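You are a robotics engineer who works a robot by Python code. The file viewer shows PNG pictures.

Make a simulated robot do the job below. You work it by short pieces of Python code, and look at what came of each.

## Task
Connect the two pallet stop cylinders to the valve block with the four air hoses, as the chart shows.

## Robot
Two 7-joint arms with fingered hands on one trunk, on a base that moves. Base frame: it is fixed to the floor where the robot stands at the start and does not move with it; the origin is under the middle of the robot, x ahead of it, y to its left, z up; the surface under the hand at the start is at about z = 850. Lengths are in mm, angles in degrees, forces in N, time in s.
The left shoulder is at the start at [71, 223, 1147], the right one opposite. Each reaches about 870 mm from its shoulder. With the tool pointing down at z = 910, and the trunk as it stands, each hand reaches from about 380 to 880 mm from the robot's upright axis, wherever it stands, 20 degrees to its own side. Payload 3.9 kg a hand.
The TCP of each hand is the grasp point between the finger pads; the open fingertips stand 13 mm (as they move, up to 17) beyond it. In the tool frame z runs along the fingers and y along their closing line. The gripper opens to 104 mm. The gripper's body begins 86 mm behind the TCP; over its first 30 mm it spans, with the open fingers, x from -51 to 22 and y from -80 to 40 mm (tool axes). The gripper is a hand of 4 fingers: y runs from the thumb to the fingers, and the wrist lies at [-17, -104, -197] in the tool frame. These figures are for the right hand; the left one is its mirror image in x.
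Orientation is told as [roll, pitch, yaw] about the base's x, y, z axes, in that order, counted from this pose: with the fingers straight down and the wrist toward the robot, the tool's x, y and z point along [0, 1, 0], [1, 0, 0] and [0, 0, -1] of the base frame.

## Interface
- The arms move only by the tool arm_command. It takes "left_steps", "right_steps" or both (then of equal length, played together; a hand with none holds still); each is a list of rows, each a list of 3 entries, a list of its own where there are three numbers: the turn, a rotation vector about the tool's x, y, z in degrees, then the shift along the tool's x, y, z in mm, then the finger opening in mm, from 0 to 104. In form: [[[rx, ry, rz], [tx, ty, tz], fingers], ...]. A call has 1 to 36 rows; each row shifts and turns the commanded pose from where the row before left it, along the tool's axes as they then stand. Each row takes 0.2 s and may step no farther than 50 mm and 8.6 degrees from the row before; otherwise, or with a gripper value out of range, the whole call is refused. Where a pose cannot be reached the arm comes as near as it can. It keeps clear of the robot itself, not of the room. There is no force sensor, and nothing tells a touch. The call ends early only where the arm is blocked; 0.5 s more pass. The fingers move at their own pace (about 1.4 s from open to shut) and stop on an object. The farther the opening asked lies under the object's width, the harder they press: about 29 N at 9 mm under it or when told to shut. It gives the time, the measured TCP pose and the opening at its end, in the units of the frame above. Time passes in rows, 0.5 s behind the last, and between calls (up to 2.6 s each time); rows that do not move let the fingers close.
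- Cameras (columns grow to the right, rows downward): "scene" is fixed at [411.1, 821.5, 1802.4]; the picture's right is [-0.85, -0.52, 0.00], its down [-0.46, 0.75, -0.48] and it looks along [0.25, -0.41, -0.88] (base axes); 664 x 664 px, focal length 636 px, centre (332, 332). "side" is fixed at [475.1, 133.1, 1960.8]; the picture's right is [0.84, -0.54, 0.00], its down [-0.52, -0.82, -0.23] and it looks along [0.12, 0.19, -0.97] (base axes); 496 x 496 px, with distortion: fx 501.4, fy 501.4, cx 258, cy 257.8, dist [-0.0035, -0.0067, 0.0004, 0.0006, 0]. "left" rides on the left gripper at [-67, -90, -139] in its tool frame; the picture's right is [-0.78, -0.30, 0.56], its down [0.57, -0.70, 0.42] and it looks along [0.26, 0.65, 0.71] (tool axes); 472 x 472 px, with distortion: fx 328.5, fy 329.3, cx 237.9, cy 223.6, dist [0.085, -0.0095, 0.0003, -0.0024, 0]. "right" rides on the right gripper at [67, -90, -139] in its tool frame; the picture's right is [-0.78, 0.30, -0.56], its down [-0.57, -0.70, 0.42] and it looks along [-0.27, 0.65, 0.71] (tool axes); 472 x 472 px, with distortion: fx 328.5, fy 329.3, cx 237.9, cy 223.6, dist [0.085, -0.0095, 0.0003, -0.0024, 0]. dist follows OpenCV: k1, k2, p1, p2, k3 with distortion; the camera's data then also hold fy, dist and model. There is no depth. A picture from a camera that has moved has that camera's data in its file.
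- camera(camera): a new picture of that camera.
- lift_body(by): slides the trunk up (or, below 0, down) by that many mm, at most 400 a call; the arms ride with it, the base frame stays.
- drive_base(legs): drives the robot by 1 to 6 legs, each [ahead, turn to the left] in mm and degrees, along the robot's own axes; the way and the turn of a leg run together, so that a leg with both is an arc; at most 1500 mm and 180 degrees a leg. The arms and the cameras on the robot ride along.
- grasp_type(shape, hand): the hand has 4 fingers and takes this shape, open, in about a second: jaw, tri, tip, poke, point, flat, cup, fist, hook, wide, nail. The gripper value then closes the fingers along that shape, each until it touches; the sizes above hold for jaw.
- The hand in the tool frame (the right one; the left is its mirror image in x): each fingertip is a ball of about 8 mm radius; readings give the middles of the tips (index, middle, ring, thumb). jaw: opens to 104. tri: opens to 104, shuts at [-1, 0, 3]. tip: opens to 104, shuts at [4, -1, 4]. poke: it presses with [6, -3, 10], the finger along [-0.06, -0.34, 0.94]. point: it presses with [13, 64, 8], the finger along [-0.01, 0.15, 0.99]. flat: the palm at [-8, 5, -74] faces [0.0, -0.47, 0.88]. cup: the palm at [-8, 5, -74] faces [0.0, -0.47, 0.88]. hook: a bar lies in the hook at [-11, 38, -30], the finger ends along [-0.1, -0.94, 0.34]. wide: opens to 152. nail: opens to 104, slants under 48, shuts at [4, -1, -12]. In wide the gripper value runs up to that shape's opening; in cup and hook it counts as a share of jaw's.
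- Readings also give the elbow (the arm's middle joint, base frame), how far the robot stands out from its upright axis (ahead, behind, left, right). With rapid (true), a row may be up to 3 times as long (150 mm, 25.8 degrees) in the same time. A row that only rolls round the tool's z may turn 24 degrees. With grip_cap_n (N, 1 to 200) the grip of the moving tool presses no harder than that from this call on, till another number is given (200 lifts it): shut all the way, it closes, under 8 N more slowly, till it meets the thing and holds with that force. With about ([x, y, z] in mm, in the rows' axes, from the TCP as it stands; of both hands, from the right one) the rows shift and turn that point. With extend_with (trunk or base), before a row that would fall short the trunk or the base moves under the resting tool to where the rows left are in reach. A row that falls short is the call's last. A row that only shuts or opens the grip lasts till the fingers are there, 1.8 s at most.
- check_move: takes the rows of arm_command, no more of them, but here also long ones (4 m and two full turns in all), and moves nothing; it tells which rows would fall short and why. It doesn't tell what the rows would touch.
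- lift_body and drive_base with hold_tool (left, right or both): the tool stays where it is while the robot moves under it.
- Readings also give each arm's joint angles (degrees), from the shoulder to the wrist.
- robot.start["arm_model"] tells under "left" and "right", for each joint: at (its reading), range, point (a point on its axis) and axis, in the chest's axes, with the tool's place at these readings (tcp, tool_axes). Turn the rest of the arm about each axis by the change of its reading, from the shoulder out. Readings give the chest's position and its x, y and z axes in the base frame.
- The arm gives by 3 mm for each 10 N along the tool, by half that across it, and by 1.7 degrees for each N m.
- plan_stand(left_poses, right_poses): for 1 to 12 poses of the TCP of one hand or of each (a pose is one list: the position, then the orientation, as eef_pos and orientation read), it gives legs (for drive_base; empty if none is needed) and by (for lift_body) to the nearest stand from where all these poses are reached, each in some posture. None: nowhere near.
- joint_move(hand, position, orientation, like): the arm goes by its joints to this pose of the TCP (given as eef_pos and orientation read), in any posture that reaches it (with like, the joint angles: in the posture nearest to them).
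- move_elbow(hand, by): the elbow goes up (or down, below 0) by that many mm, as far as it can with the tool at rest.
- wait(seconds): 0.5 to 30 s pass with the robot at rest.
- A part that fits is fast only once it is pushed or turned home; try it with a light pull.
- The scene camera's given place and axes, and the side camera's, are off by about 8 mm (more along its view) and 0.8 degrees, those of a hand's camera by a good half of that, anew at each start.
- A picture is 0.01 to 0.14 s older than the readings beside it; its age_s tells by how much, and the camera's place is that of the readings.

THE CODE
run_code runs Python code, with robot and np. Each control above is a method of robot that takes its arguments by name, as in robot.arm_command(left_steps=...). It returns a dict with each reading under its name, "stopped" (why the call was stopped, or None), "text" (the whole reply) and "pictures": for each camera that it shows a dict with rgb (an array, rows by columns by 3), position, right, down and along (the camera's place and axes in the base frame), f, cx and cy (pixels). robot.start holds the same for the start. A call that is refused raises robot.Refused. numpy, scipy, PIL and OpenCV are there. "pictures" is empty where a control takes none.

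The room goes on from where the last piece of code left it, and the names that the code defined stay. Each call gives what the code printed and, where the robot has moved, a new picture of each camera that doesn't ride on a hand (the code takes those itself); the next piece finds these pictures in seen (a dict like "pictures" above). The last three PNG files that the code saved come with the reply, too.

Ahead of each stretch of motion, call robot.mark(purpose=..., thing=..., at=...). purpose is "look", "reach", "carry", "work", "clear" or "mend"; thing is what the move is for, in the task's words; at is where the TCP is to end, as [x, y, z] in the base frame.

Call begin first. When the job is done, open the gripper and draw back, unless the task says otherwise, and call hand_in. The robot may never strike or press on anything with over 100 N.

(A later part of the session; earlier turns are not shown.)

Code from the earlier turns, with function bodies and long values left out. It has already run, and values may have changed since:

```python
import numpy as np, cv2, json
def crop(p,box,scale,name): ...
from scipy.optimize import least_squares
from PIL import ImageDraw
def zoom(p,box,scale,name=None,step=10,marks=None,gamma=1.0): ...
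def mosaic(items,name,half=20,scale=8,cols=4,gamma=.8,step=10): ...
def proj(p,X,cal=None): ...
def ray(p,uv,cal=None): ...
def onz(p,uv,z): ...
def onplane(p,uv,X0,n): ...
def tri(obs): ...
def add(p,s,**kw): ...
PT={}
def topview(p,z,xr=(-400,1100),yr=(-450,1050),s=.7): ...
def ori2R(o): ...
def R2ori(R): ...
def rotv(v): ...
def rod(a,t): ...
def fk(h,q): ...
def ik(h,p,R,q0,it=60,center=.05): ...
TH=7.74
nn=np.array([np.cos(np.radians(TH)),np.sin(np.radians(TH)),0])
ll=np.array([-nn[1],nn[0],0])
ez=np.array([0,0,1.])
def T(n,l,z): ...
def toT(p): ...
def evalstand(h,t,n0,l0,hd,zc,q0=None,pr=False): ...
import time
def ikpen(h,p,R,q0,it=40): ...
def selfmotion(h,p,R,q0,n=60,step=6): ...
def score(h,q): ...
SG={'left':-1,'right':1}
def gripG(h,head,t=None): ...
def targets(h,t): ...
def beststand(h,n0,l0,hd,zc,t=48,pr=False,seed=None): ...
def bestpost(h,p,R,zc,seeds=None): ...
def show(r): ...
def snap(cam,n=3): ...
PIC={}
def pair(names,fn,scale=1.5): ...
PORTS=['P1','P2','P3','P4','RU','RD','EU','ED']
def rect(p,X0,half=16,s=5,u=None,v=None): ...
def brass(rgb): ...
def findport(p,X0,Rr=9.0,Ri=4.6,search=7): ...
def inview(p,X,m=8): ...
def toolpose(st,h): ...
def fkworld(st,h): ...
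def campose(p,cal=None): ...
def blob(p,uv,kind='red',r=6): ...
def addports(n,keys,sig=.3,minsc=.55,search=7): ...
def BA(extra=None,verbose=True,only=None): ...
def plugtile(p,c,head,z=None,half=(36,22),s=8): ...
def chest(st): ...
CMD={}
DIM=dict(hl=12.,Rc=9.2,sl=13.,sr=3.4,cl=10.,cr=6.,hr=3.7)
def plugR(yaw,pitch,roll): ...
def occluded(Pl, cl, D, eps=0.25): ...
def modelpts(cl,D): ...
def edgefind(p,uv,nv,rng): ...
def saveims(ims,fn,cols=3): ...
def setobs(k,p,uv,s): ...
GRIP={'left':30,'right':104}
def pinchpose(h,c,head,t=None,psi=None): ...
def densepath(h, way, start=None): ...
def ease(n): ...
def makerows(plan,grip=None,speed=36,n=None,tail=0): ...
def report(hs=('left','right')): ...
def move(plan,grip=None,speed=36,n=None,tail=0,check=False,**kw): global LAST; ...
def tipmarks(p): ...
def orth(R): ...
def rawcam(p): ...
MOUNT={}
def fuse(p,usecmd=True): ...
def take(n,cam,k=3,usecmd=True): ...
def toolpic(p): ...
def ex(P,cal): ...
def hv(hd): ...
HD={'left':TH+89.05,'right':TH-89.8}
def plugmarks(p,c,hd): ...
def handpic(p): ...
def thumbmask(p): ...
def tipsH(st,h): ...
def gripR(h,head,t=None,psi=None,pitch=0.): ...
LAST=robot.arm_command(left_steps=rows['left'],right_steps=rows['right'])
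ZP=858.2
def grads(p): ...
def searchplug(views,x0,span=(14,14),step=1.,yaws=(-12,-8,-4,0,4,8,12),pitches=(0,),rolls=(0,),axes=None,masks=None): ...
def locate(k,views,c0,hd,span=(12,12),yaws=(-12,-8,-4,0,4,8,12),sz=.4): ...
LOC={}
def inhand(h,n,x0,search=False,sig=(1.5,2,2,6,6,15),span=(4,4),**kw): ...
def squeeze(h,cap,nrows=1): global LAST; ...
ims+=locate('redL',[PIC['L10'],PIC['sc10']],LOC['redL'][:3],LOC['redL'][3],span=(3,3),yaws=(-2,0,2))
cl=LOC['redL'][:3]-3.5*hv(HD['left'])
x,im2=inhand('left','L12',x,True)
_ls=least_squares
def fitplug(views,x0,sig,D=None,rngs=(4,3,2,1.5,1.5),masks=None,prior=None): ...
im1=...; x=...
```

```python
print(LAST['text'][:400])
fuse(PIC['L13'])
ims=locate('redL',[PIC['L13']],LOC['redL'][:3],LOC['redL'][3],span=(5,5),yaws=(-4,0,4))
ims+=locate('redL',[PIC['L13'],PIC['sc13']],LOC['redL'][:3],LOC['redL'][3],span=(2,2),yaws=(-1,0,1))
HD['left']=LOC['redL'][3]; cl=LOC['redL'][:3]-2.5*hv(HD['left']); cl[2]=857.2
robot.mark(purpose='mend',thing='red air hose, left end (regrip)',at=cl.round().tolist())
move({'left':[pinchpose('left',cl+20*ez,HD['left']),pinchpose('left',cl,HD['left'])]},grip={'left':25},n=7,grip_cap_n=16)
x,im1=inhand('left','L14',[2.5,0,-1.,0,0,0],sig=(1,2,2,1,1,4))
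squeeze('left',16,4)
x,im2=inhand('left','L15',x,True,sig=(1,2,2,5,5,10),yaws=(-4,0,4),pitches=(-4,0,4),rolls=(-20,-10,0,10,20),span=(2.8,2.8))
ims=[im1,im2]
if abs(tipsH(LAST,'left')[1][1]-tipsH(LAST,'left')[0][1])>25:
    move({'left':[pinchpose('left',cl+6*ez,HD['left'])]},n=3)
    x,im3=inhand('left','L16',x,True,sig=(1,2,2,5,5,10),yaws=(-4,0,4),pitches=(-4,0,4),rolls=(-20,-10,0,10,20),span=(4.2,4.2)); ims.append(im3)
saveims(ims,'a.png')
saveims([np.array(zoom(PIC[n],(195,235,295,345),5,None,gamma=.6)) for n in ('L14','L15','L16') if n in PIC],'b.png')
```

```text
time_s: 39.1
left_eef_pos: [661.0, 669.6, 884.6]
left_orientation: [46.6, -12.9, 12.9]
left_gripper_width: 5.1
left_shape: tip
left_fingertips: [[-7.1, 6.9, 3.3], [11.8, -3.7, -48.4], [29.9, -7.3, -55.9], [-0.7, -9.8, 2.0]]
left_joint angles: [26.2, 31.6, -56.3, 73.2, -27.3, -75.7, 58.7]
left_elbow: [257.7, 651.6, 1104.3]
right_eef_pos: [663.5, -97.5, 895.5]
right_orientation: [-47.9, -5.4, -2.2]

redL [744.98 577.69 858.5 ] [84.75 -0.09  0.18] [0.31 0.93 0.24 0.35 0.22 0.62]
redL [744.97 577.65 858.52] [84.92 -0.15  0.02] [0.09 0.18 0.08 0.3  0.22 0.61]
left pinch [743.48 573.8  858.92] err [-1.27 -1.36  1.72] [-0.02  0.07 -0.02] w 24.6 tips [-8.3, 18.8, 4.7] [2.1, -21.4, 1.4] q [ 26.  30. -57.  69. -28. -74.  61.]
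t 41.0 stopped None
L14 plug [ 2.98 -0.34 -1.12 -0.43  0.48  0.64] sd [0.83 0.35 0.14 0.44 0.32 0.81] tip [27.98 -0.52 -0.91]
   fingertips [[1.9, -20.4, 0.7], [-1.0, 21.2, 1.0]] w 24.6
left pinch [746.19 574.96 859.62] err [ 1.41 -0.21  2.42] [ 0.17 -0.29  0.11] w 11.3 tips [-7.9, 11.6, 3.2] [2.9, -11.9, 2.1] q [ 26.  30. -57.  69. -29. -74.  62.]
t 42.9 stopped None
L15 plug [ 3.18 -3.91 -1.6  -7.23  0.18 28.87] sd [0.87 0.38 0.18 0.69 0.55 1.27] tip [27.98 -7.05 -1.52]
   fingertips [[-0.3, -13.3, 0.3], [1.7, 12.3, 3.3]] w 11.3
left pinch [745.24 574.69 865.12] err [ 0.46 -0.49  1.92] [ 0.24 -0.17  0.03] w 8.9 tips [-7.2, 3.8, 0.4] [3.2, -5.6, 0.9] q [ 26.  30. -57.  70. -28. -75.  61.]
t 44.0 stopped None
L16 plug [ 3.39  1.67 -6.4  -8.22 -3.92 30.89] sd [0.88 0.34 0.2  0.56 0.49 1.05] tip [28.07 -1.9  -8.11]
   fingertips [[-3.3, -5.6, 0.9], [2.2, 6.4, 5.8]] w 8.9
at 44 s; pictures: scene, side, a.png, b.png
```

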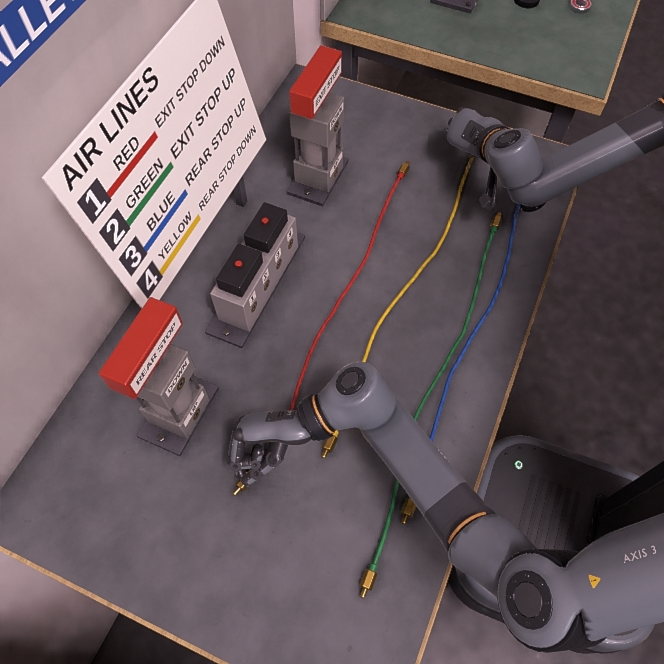

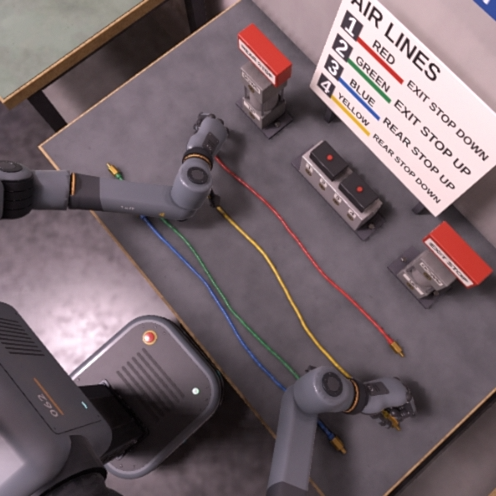

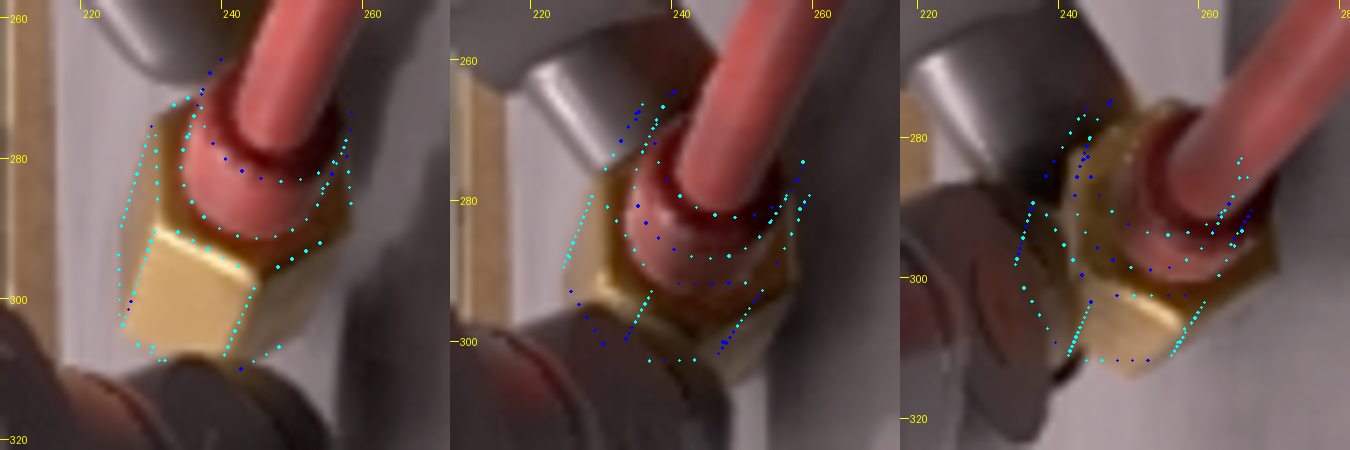

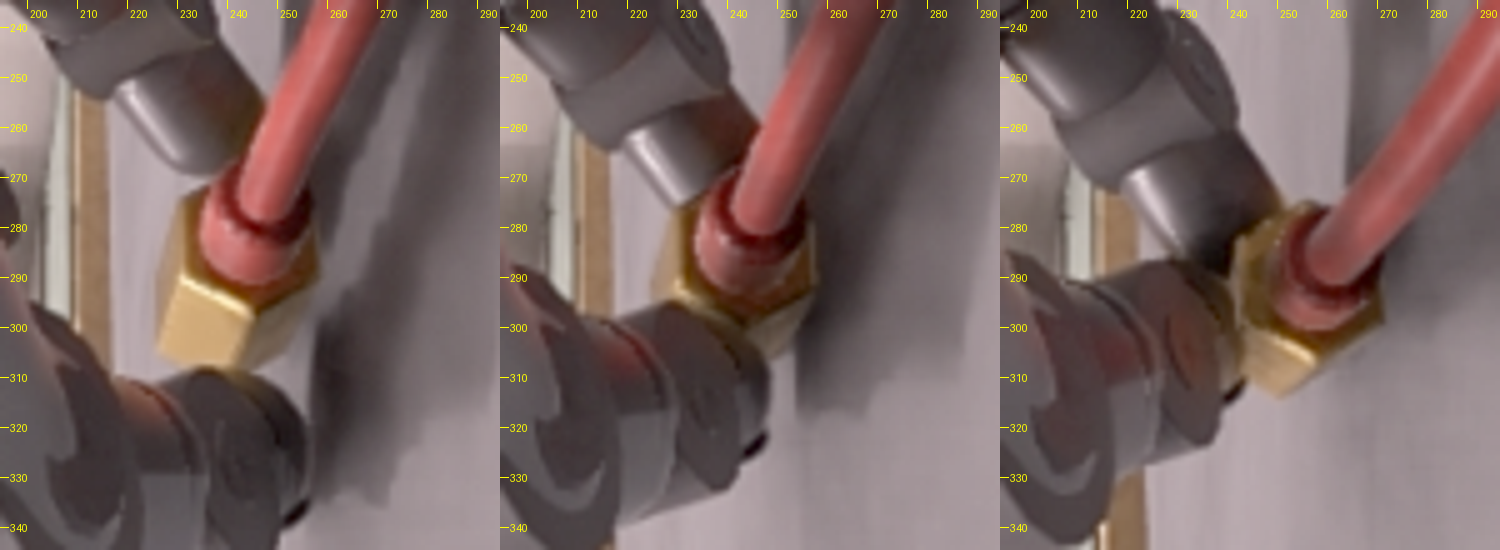

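```python
def nailR(h,head,t=0.,psi=0.,roll=0.):
    # index side toward the plug's tip; t leans the hand back; roll>0 raises the thumb side
    s=SG[h]; c,sn=np.cos(np.radians(t)),np.sin(np.radians(t)); a=np.array([1.,0,0])
    z=a*sn-ez*c; x=(a*c+ez*sn)*s; G=np.array([x,np.cross(z,x),z]).T
    return rotv([0,0,head])@rotv([s*roll,0,0])@G@rotv([0,0,s*psi])
NP={'left':np.array([-4.,-1,-12]),'right':np.array([4.,-1,-12])}
for h in SG: print(h,nailR(h,0)@np.array([-17*SG[h],-104,-197]),nailR(h,0)@np.array([67*SG[h],-90,-139]))
SEEDS=([40,40,-60,80,-20,-70,60],[90,50,-110,70,100,-80,90],[90,50,-110,70,-100,80,-90],[60,40,-60,60,60,80,60],[60,40,-60,60,-60,-80,150],[70,50,-90,70,20,90,0],[70,50,-90,70,20,-90,-150],[70,50,-90,70,-150,-90,0])
def posts(h,p,R,B,Rb):
    al=[]
    for s in SEEDS:
        q,e,mg,P=ik(h,Rb.T@(p-B),Rb.T@R,np.array(s,float),40)
        if e<1 and not any(np.abs(q-a[0]).max()<15 for a in al): al+=selfmotion(h,Rb.T@(p-B),Rb.T@R,q,14,14)
    return [a for a in al if a[1][3][2]+B[2]>1020]
def rep(h,lst,n0,l0,hd,zc):
    B=T(n0,l0,zc); Rb=rotv([0,0,TH+hd]); print('stand',n0,l0,hd,zc,h)
    for k,head in lst:
        R=nailR(h,head); p=PT[k]-R@NP[h]-(17*nn if k in PORTS else 0); al=posts(h,p,R,B,Rb); s=''
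        for sg in (-1,1):
            b=[a for a in al if a[0][5]*sg>0]
            if b: b=max(b,key=lambda a:score(h,a[0])); s+=' %s m%d ez%d'%(b[0].round().astype(int).tolist(),score(h,b[0]),b[1][3][2]+zc)
        print('  ',k,s)
LL=[('redL',TH+90),('grnL',TH+90),('bluL',TH+90),('yelL',TH+90),('P1',TH),('P2',TH),('RU',TH),('RD',TH)]
t0=time.time()
rep('left',LL,140,257,2,1327); rep('left',LL,200,257,0,1400)
rep('right',LL,100,600,20,1300); rep('right',LL,100,257,85,1300)
print(time.time()-t0)
```

```text
left [ -17. -104.  197.] [ 67. -90. 139.]
right [-17. 104. 197.] [ 67.  90. 139.]
stand 140 257 2 1327 left
   redL 
   grnL  [47, 66, -81, 94, 96, -87, -147] m25 ez1257 [59, 64, -102, 72, -71, 80, 11] m35 ez1279
   bluL  [66, 57, -102, 102, 106, -74, -133] m39 ez1287 [62, 56, -103, 80, -71, 77, 27] m38 ez1268
   yelL  [65, 31, -90, 57, 108, -90, -148] m24 ez1234 [72, 26, -123, 35, -43, 86, 7] m23 ez1244
   P1 
   P2 
   RU 
   RD  [86, 28, -113, 54, 86, -82, 134] m33 ez1323 [72, 25, -60, 31, -141, 93, -73] m20 ez1271
stand 200 257 0 1400 left
   redL 
   grnL  [35, 66, -80, 95, 88, -78, -146] m25 ez1296 [46, 64, -98, 72, -77, 71, 12] m43 ez1312
   bluL  [53, 57, -102, 103, 95, -66, -130] m41 ez1312 [49, 55, -100, 80, -79, 69, 29] m45 ez1295
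   yelL  [55, 36, -90, 66, 102, -82, -143] m28 ez1271 [60, 32, -111, 43, -58, 78, 13] m32 ez1278
   P1 
   P2 
   RU  [59, 20, -97, 41, 60, -76, 139] m30 ez1259 [44, 5, 5, 34, 148, 81, -79] m15 ez1213
   RD  [71, 39, -98, 73, 65, -87, 146] m25 ez1345 [81, 34, -112, 49, -98, 77, -53] m35 ez1380
stand 100 600 20 1300 right
   redL  [25, 46, -51, 91, 12, -61, 76] m53 ez1114 [76, 55, -108, 81, -134, 41, -85] m30 ez1293
   grnL  [-14, 18, -43, 115, -30, -76, 66] m27 ez1022 [91, 35, -125, 115, -143, 68, -36] m21 ez1326
   bluL  [-35, 17, -28, 126, -27, -61, 50] m17 ez1059
   yelL  [-13, 23, -15, 112, -6, -64, 43] m32 ez1032 [45, 79, -80, 110, -153, 50, -86] m10 ez1271
   P1  [62, 57, -94, 62, 69, -80, 137] m34 ez1249 [55, 53, -64, 39, -128, 84, -67] m29 ez1226
   P2  [63, 60, -99, 61, 72, -75, 135] m37 ez1260 [53, 56, -63, 39, -128, 81, -71] m28 ez1227
   RU  [74, 23, -114, 34, 93, -82, 140] m24 ez1225
   RD  [79, 42, -96, 61, 80, -97, 146] m18 ez1292 [89, 36, -121, 35, -79, 87, -56] m25 ez1318
stand 100 257 85 1300 right
   redL  [-17, 77, -23, 97, 27, -64, 118] m46 ez1222 [54, 94, -104, 85, -125, 45, -62] m39 ez1330
   grnL  [21, 75, -68, 119, 29, -89, 149] m23 ez1217 [68, 76, -108, 105, -128, 74, -33] m35 ez1308
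   bluL  [-35, 17, -13, 123, -28, -90, 96] m20 ez1058 [73, 80, -125, 123, -138, 74, -15] m21 ez1327
   yelL  [-36, 21, 9, 117, -12, -77, 83] m27 ez1072 [-6, 102, -46, 114, -143, 59, -43] m21 ez1339
   P1  [39, 26, 107, 62, -82, -81, 91] m33 ez1113 [-5, 101, -59, 62, -71, 69, -44] m45 ez1328
   P2  [38, 28, 111, 65, -82, -78, 86] m36 ez1109 [-21, 103, -50, 65, -67, 63, -46] m43 ez1342
   RU  [62, 71, -127, 49, 125, -75, 152] m19 ez1276 [54, 71, -130, 27, -44, 80, -49] m16 ez1251
   RD  [67, 33, 118, 46, -117, -87, 110] m27 ez1231 [65, 90, -113, 46, -71, 90, -43] m24 ez1336
8.682586193084717
at 44 s; pictures: none, as the robot has not moved
```

```python
def chain(h,lst,n0,l0,hd,zc,pr=False):
    B=T(n0,l0,zc); Rb=rotv([0,0,TH+hd]); out=[]
    for k,head in lst:
        R=nailR(h,head); p=PT[k]-R@NP[h]-(17*nn if k in PORTS else 0); al=[]
        for s in ([[60,55,-95,62,70,-80,137]] if k in PORTS else [[10,50,-45,100,5,-65,80]]):
            al+=selfmotion(h,Rb.T@(p-B),Rb.T@R,np.array(s,float),12,14)
        al=[a for a in al if a[1][3][2]+zc>1040 and a[0][5]<0]
        if not al: return -99,k
        b=max(al,key=lambda a:score(h,a[0])); out.append((score(h,b[0]),k))
        if pr: print('  ',k,b[0].round(0),round(out[-1][0]),toT(Rb@b[1][3]+B).round(0))
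    return min(out)
t0=time.time(); res=[]
for n0 in (100,160):
    for l0,hd in ((600,20),(660,20),(520,35),(600,35),(450,50),(520,50),(600,50),(400,65),(480,65)):
        for zc in (1327,1400):
            res.append((n0,l0,hd,zc,*chain('right',LL,n0,l0,hd,zc)))
for r in sorted(res,key=lambda r:-r[4])[:18]: print(r[:4],round(r[4]),r[5])
print(time.time()-t0)
```

```text
(100, 600, 35, 1400) 20 RD
(100, 660, 20, 1327) 20 bluL
(100, 600, 50, 1400) 20 RD
(160, 660, 20, 1400) 19 RD
(100, 600, 35, 1327) 18 bluL
(100, 520, 35, 1327) 17 RD
(160, 600, 20, 1400) 16 RD
(160, 660, 20, 1327) 16 RD
(100, 520, 50, 1400) 16 RD
(100, 480, 65, 1400) 15 RD
(100, 600, 50, 1327) 15 bluL
(160, 600, 20, 1327) 14 RD
(100, 520, 50, 1327) 14 RD
(100, 450, 50, 1327) 14 RD
(100, 480, 65, 1327) 13 RD
(160, 600, 35, 1400) 12 RD
(100, 400, 65, 1400) 12 RD
(160, 600, 50, 1400) 12 RD
16.999046802520752
at 44 s; pictures: none, as the robot has not moved
```

```python
STAND={'right':(120,630,20),'left':(120,2*254.5-630,-20)}
print(chain('right',LL,*STAND['right'],1327,True))
def standframe(h): n0,l0,hd=STAND[h]; return T(n0,l0,0),rotv([0,0,TH+hd])
def nowframe(): x,y,hd=LAST['robot x, y, heading']; return np.array([x,y,0]),rotv([0,0,hd])
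def tonow(h,p,R):
    B,Rb=standframe(h); B0,R0_=nowframe(); M=R0_@Rb.T; return B0+M@(p-B),M@R
def lookpose(h,cam,head,t=62):
    R=gripR(h,head,t); return np.asarray(cam)-R@MOUNT[h][0],R
def fakepic(h,pose):
    q=dict(PIC['L3' if h=='left' else 'R3']); q.pop('name'); q['dev']=np.zeros(6); q['position']=pose[0]+pose[1]@MOUNT[h][0]; q['Rn']=pose[1]@MOUNT[h][1]; return q
B,Rb=standframe('right'); B=B+1327*ez
for cam,hd in ((T(500,840,1030),TH+5),(T(640,700,970),TH-5),(T(640,700,970),TH+10)):
    p,R=lookpose('left',cam,hd); al=posts('left',p,R,B,Rb); b=max([a for a in al],key=lambda a:score('left',a[0])) if al else None
    print(toT(p),None if b is None else (b[0].round(0),score('left',b[0])),[proj(fakepic('left',(p,R)),PT[k]).round(0) for k in ('P1','P2','RU','RD')])
PARK={'left':lookpose('left',T(500,840,1060),TH+5)}
hovR=(LOC['redL'][:3]+170*ez-nailR('right',TH+85)@NP['right'],nailR('right',TH+85))
wl=tonow('right',*PARK['left']); wr=tonow('right',*hovR); print(toT(wl[0]),toT(wr[0]))
up=lambda h,d:(CMD[h][0]+d*ez,CMD[h][1])
plan={'left':[up('left',60),wl],'right':[up('right',40),wr]}
move(plan,grip={'left':40,'right':40},check=True)
```

```text
redL [ 16.  44. -46.  92.   7. -58.  74.] 52 [ 419.  308. 1122.]
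   grnL [-21.  21. -43. 115. -32. -69.  68.] 29 [ 207.  337. 1062.]
   bluL [-42.  17. -25. 124. -28. -53.  50.] 20 [ 107.  328. 1105.]
   yelL [-19.  28. -16. 111.  -5. -57.  47.] 33 [ 239.  301. 1075.]
   P1 [ 54.  60. -86.  65.  63. -80. 137.] 35 [ 525.  324. 1257.]
   P2 [ 52.  63. -85.  63.  63. -76. 134.] 38 [ 517.  308. 1259.]
   RU [ 61.  33. -87.  48.  65. -88. 145.] 27 [ 545.  457. 1222.]
   RD [  79.   48. -102.   71.   82.  -92.  150.] 22 [ 567.  418. 1328.]
(np.float64(19.900210264704413), 'bluL')
[ 669.48  785.47 1044.9 ] (array([ 52.,  53., -81., 100., -73., -14.,  82.]), np.float64(44.31130191444706)) [array([316.,  45.]), array([312.,  27.]), array([352., 132.]), array([270., 142.])]
[797.44 616.87 984.9 ] (array([  73.,    9.,  -92.,   48., -125.,  -15.,  151.]), np.float64(19.48342328542158)) [array([298.,  86.]), array([293.,  67.]), array([354., 205.]), array([222., 218.])]
[813.59 660.45 984.9 ] (array([ 68.,  11., -96.,  50., -71., -20., 100.]), np.float64(21.03555372310921)) [array([297., -36.]), array([291., -64.]), array([351., 115.]), array([212., 133.])]
[ 712.43  236.21 1074.9 ] [ 719.6    11.17 1016.52]
26 rows every row is in reach
left fingertips at the last pose, as now bent (base frame): [[672.0, 325.0, 1070.0], [628.0, 342.0, 1111.0], [632.0, 349.0, 1129.0], [675.0, 337.0, 1076.0]]
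right fingertips at the last pose, as now bent (base frame): [[735.0, 111.0, 1013.0], [705.0, 98.0, 1063.0], [696.0, 81.0, 1071.0], [688.0, 113.0, 1014.0]]
at 44 s; pictures: scene, side
```

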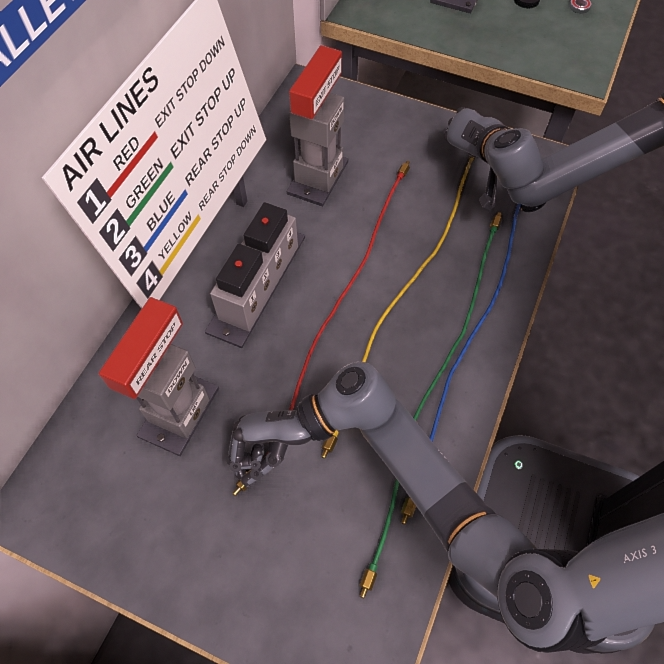

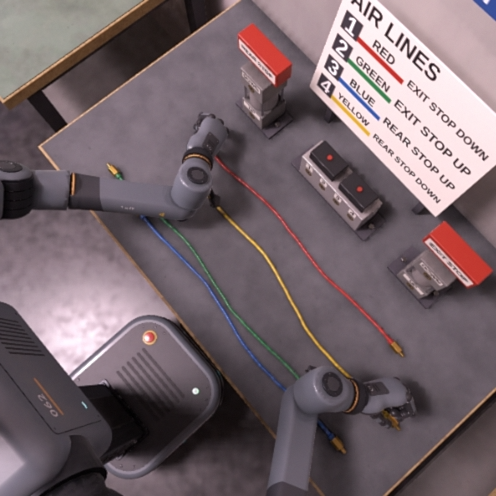

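```python
PARK={'left':lookpose('left',T(490,870,1080),TH+5)}
hovR=(LOC['redL'][:3]+220*ez-nailR('right',TH+85)@NP['right'],nailR('right',TH+85))
wl=tonow('right',*PARK['left']); wr=tonow('right',*hovR)
robot.mark(purpose='mend',thing='air hose ends (change to the nail grip)',at=wr[0].round().tolist())
move({'left':[up('left',60),wl],'right':[up('right',50),wr]},grip={'left':40,'right':40},speed=42)
take('L17','left'); take('R17','right'); take('sc17','scene'); take('sd17','side')
LAST=robot.grasp_type(shape='nail',hand='right'); GRIP['right']=104; print(LAST['right_fingertips'])
def drive(legs):
    global LAST
    B0,R0_=nowframe(); LAST=robot.drive_base(legs=legs); B1,R1=nowframe(); M=R1@R0_.T
    for h in CMD: CMD[h]=(B1+M@(CMD[h][0]-B0),M@CMD[h][1])
    print(LAST['robot x, y, heading'],toT(B1),LAST['stopped']); report()
B,Rb=standframe('right'); x,y,hd=LAST['robot x, y, heading']; d=B[:2]-[x,y]; a=np.degrees(np.arctan2(d[1],d[0]))
robot.mark(purpose='reach',thing='red air hose, left end',at=hovR[0].round().tolist())
drive([[0,float(a-hd)],[float(np.linalg.norm(d)),0],[0,float(TH+20-a)]])
take('L18','left',usecmd=False); take('R18','right',usecmd=False); pair(['L17','R17'],'a.png'); pair(['L18','R18'],'b.png')
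```

```text
left pinch [ 712.51  267.39 1089.58] err [-0.52 -0.14  0.  ] [ 0.06 -0.12  0.05] w 40.5 tips [-9.1, 27.0, 3.6] [0.1, -29.5, 2.2] q [ 37.  55. -64. 112. -25. -10.  25.]
right pinch [ 720.58   15.56 1064.39] err [0.48 0.16 1.18] [-0.1   0.03 -0.1 ] w 38.7 tips [9.5, 26.9, 3.5] [-0.6, -27.8, 2.8] q [ 19.  41. -22. 117.  15. -94.  60.]
t 49.7 stopped None
[[11.9, 57.2, 3.3], [-12.1, -3.1, -45.4], [-28.9, -7.0, -53.6], [0.2, -60.3, 0.6]]
[35.0, 637.3, 26.2] [120.51 626.78   0.  ] None
left pinch [ 672.52  794.33 1087.18] err [ 6.82 -3.3  -2.4 ] [-0.03 -0.04 -0.18] w 40.5 tips [-9.1, 27.0, 3.6] [0.1, -29.5, 2.2] q [ 36.  54. -64. 111. -25. -10.  24.]
right pinch [ 750.51  553.44 1063.69] err [ 6.82 -4.33  0.48] [-0.1 -0.2 -0.2] w 92.1 tips [11.9, 57.2, 3.3] [0.2, -60.3, 0.6] q [ 19.  42. -23. 117.  16. -94.  60.]
t 60.6 stopped None
at 64 s; pictures: scene, side, a.png, b.png
```

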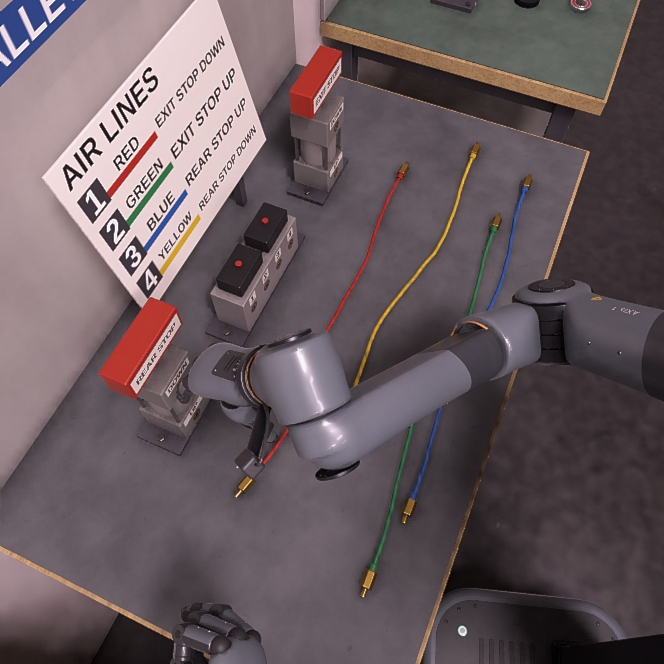

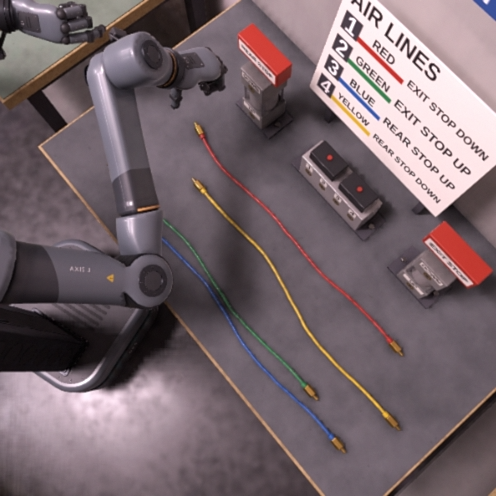

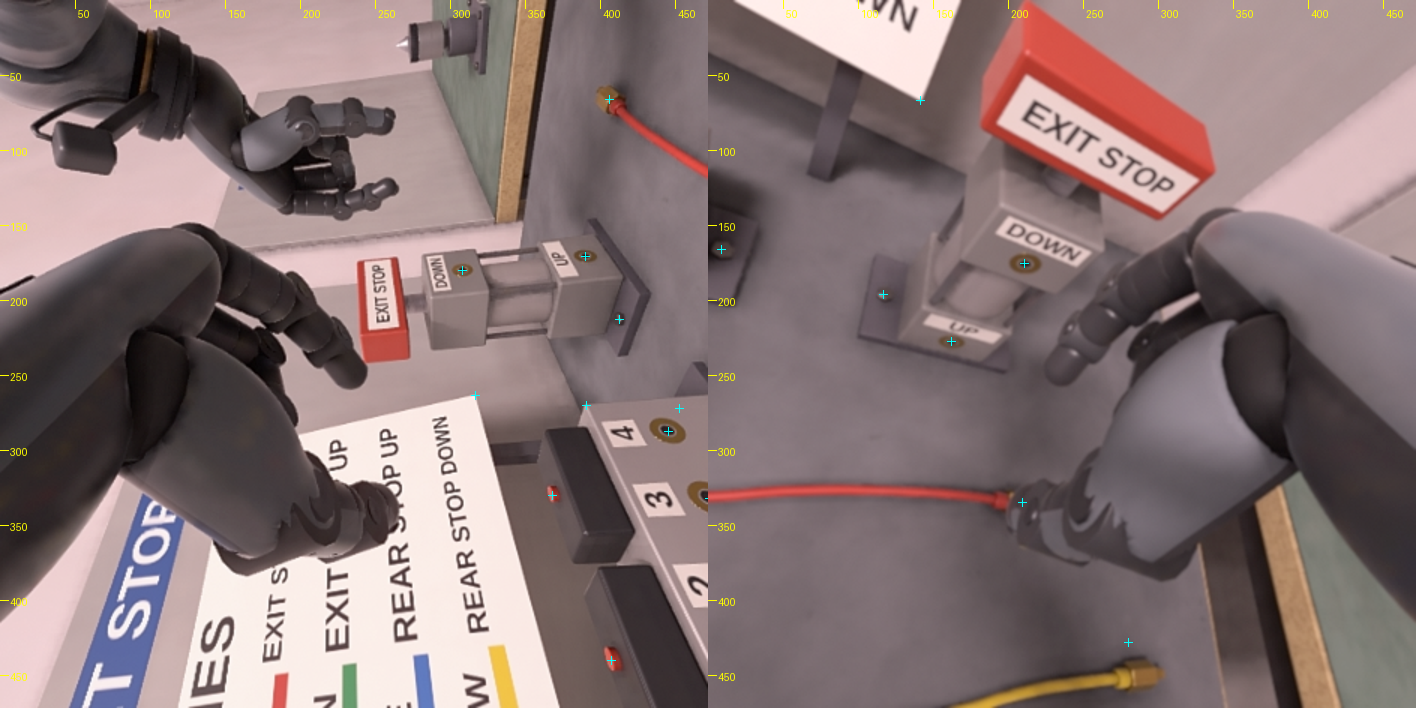

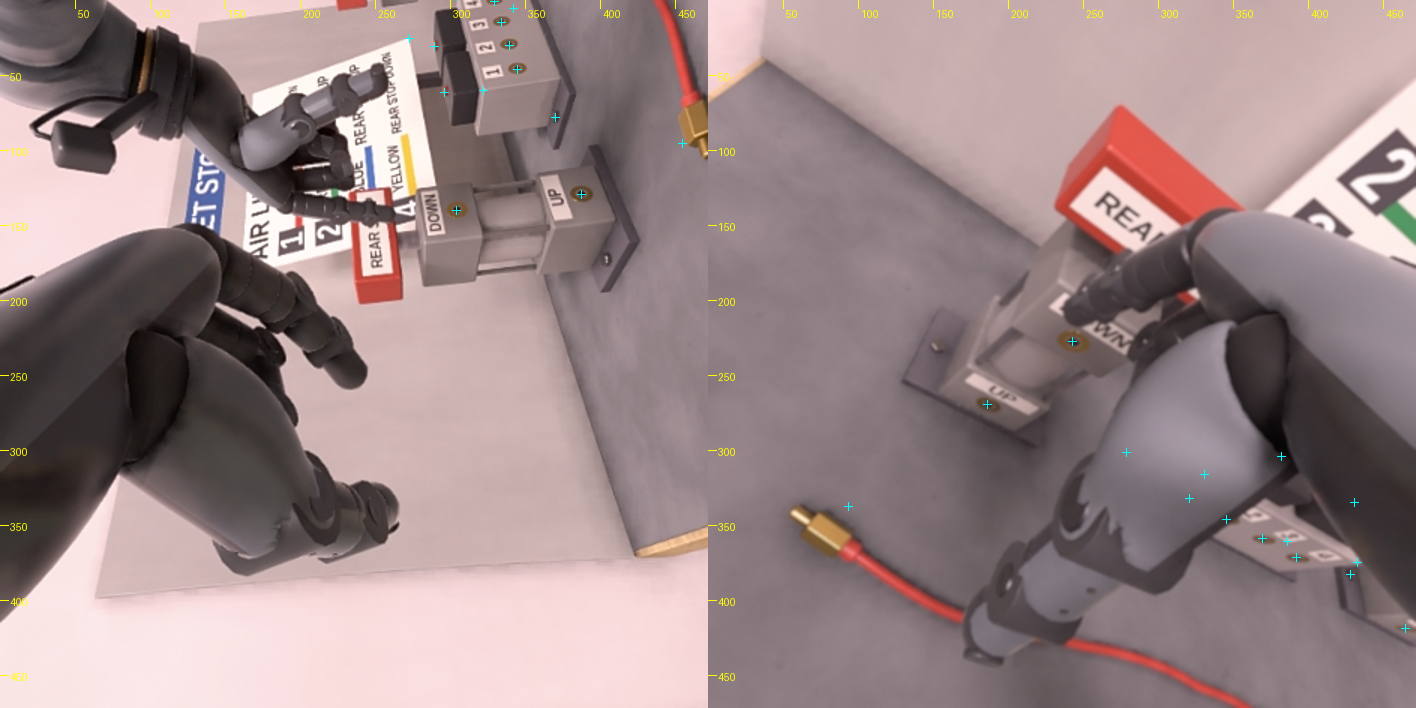

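```python
CMD['left']=PIC['L18']['tool']; CMD['right']=PIC['R18']['tool']
addports('L17',['ED','EU','P4']); addports('R17',['ED','EU']); addports('L18',['P1','P2','P3','RU','RD']); addports('R18',['RU','RD','P2'])
addports('L7',['RU'])
for k in ('btnA','btnB'): setobs(k,PIC['L17'],blob(PIC['L17'],proj(PIC['L17'],PT[k]),r=11),.8)
BA(ex,only=PORTS+['redL'])
take('sc18','scene'); take('sd18','side')
c0=onz(PIC['sc18'],(244,486),ZP)
ims=locate('redL',[PIC['sc18']],c0,TH+78,span=(5,5))
ims+=locate('redL',[PIC['R18']],LOC['redL'][:3],LOC['redL'][3],span=(3,3),yaws=(-3,0,3))
ims+=locate('redL',[PIC['R18'],PIC['sc18'],PIC['sd18'],PIC['L18']],LOC['redL'][:3],LOC['redL'][3],span=(1,1),yaws=(0,),sz=2)
saveims(ims,'a.png')
```

```text
L17 ED 0.84 [-1.09  0.19]; L17 EU 0.86 [-0.81  0.28]; L17 P4 0.97 [-0.89  0.38]; 
R17 ED 0.93 [-0.58  0.07]; R17 EU 0.85 [-0.72 -0.5 ]; 
L18 P1 0.82 [-2.32 -0.51]; L18 P2 0.82 [-2.22 -0.38]; L18 P3 0.73 [-2.75 -0.46]; L18 RU 0.92 [-1.2  -0.44]; L18 RD 0.83 [-1.15 -0.44]; 
R18 RU 0.82 [-1.15 -0.37]; R18 RD 0.94 [-0.85 -0.13]; R18 P2 0.25 [-1.54  0.1 ]; 
L7 RU 0.96 [-0.01 -0.38]; 
scene [-1.28  3.55 10.36  0.16 -0.15 -0.2 ] [2.45 2.24 1.42 0.12 0.14 0.08]
side [ 1.42  5.38  5.12 -0.67 -0.05  0.05] [3.25 3.53 1.38 0.18 0.16 0.08]
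left [ 2.76 -3.06 -9.78  0.03  0.11  0.13] [0.58 0.53 0.48 0.07 0.07 0.06]
right [ 2.26  1.97 -1.67  0.54 -0.14 -0.35] [0.63 0.54 0.73 0.1  0.09 0.08]
  dev L0 [ 0.56 -0.22  0.59 -0.01  0.02  0.  ]
  dev R0 [ 0.04 -0.04 -0.01  0.01 -0.01 -0.01]
  dev L1 [ 0.15 -0.19 -0.56  0.03  0.04  0.03]
  dev R1 [-0.01  0.13 -0.3   0.03 -0.04 -0.03]
  dev L2 [-0.14 -0.04  0.06  0.   -0.02 -0.01]
  dev R2 [ 0.14  0.03  0.02 -0.    0.02 -0.  ]
  dev L3 [-0.02  0.1  -0.19  0.    0.    0.01]
  dev L4 [ 0.07 -0.1   0.03  0.   -0.   -0.  ]
  dev R4 [-0.08 -0.04  0.01  0.   -0.   -0.  ]
  dev R3 [-0.01  0.13 -0.03 -0.   -0.   -0.  ]
  dev L17 [ 0.07 -0.03 -0.03  0.    0.01  0.  ]
  dev R17 [-0.1  -0.02  0.02  0.   -0.    0.  ]
  dev L18 [-0.15  0.08  0.14 -0.02 -0.02  0.  ]
  dev R18 [-0.25 -0.14 -0.02  0.01 -0.02  0.01]
  dev L7 [-0.19 -0.   -0.    0.   -0.01 -0.  ]
ED [853.2  -11.03 996.35] [0.61 0.47 0.54] max res (0.2, 'sd0')
EU [853.16 -11.05 882.23] [0.61 0.48 0.58] max res (0.2, 'sc0')
P1 [852.26 322.9  900.22] [0.63 0.49 0.64] max res (0.1, 'sd0')
P2 [852.34 277.05 900.22] [0.64 0.5  0.65] max res (0.2, 'sd0')
P3 [852.55 231.   900.22] [0.61 0.45 0.65] max res (0.1, 'sd0')
P4 [852.76 184.96 900.23] [0.63 0.44 0.64] max res (0.3, 'sd0')
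RD [851.6  518.99 996.34] [0.46 0.39 0.54] max res (0.2, 'sd0')
RU [851.55 518.97 882.23] [0.45 0.4  0.57] max res (0.2, 'sd0')
redL [756.48 573.53 858.07] [0.45 0.64 0.63] max res (0.2, 'sd0')
redL [738.68 578.79 858.17] [75.99 -0.09 -0.53] [0.19 0.19 0.4  0.83 0.3  0.92]
redL [738.82 578.44 858.02] [75.8  -0.11 -0.37] [0.12 0.1  0.39 0.37 0.29 0.86]
redL [738.9  578.48 857.64] [76.16 -0.26 -1.26] [0.08 0.08 0.13 0.31 0.26 0.68]
at 70 s; pictures: a.png
```

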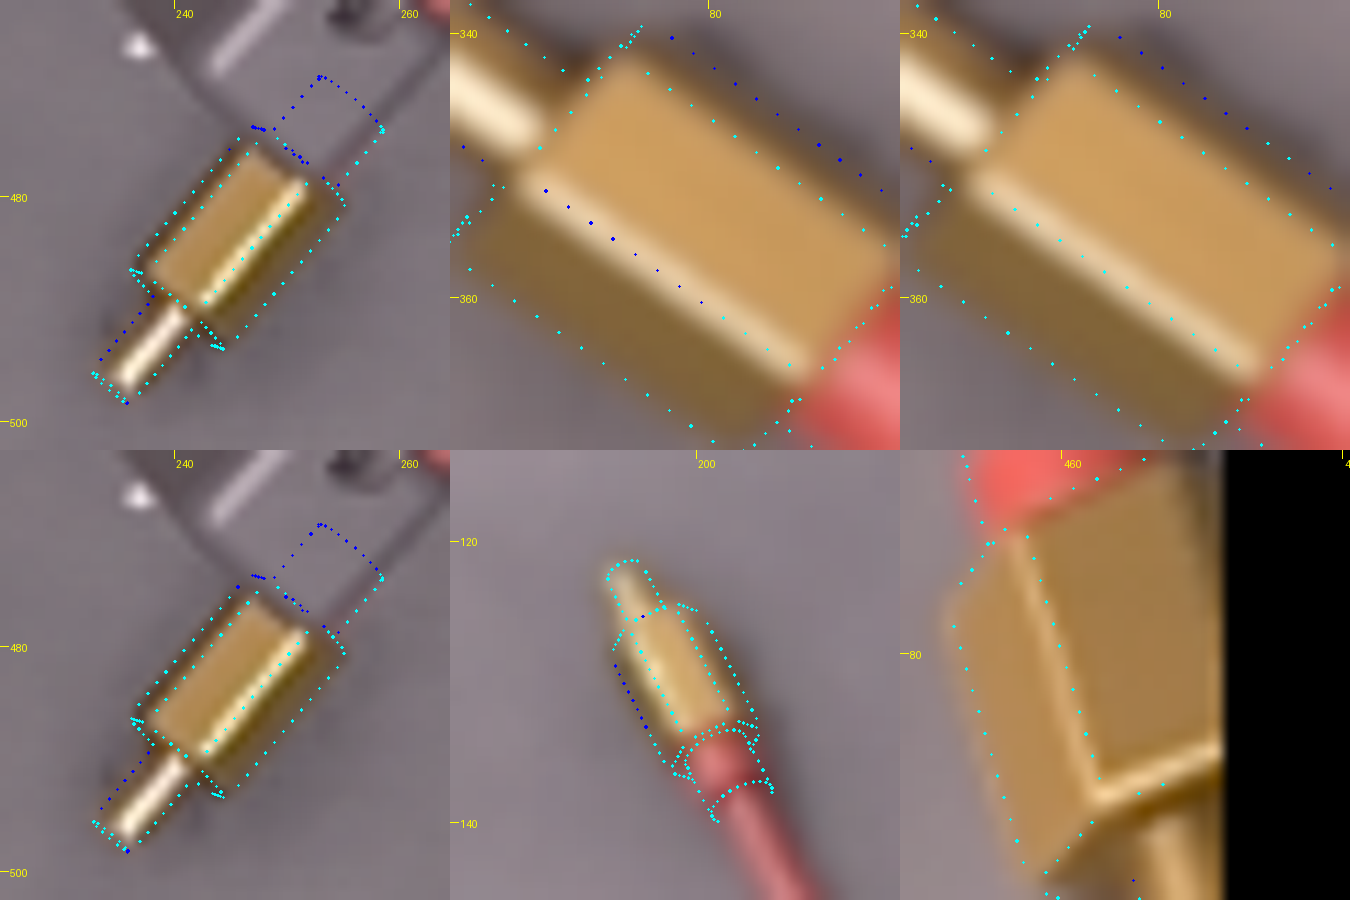

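```python
PIN={h:NP[h].copy() for h in SG}
def npose(h,c,head,t=0.,psi=0.,roll=0.):
    R=nailR(h,head,t,psi,roll); return np.asarray(c,float)-R@PIN[h],R
HD['right']=LOC['redL'][3]; c=LOC['redL'][:3]-4*hv(HD['right'])
obs=lookpose('left',T(560,835,985),TH+8)
robot.mark(purpose='reach',thing='red air hose, left end',at=(c+33*ez).round().tolist())
move({'right':[npose('right',c+45*ez,HD['right'])],'left':[obs]},grip={'right':28},n=8,grip_cap_n=200)
print(LAST['right_fingertips'])
take('L19','left'); take('R19','right'); take('sc19','scene'); pair(['L19','R19'],'a.png')
c_=proj(PIC['L19'],c+45*ez)
zoom(np.rot90(PIC['L19']['rgb'][max(0,int(c_[1])-70):int(c_[1])+70,int(c_[0])-90:int(c_[0])+70],-1).copy(),(0,0,140,160),6,'b.png',step=500,gamma=.7)
zoom(PIC['R19'],(130,190,330,390),5,'c.png',gamma=.6)
```

```text
right pinch [739.11 575.73 903.19] err [1.16 1.09 0.56] [-0.2   0.02 -0.  ] w 27.8 tips [9.4, 20.5, -12.4] [0.0, -22.5, -14.0] q [ 13.  32. -36.  98.  -2. -77.  75.]
left pinch [ 720.1   788.47 1001.59] err [ 0.4   0.83 -0.3 ] [-0.03 -0.04  0.08] w 40.5 tips [-9.1, 27.0, 3.6] [0.1, -29.5, 2.2] q [ 28.  32. -56.  86. -33.  -3.  16.]
t 72.5 stopped None
[[9.4, 20.5, -12.4], [-10.3, -4.6, -45.5], [-28.9, -7.0, -53.6], [0.0, -22.5, -14.0]]
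at 73 s; pictures: scene, side, a.png, b.png, c.png
```

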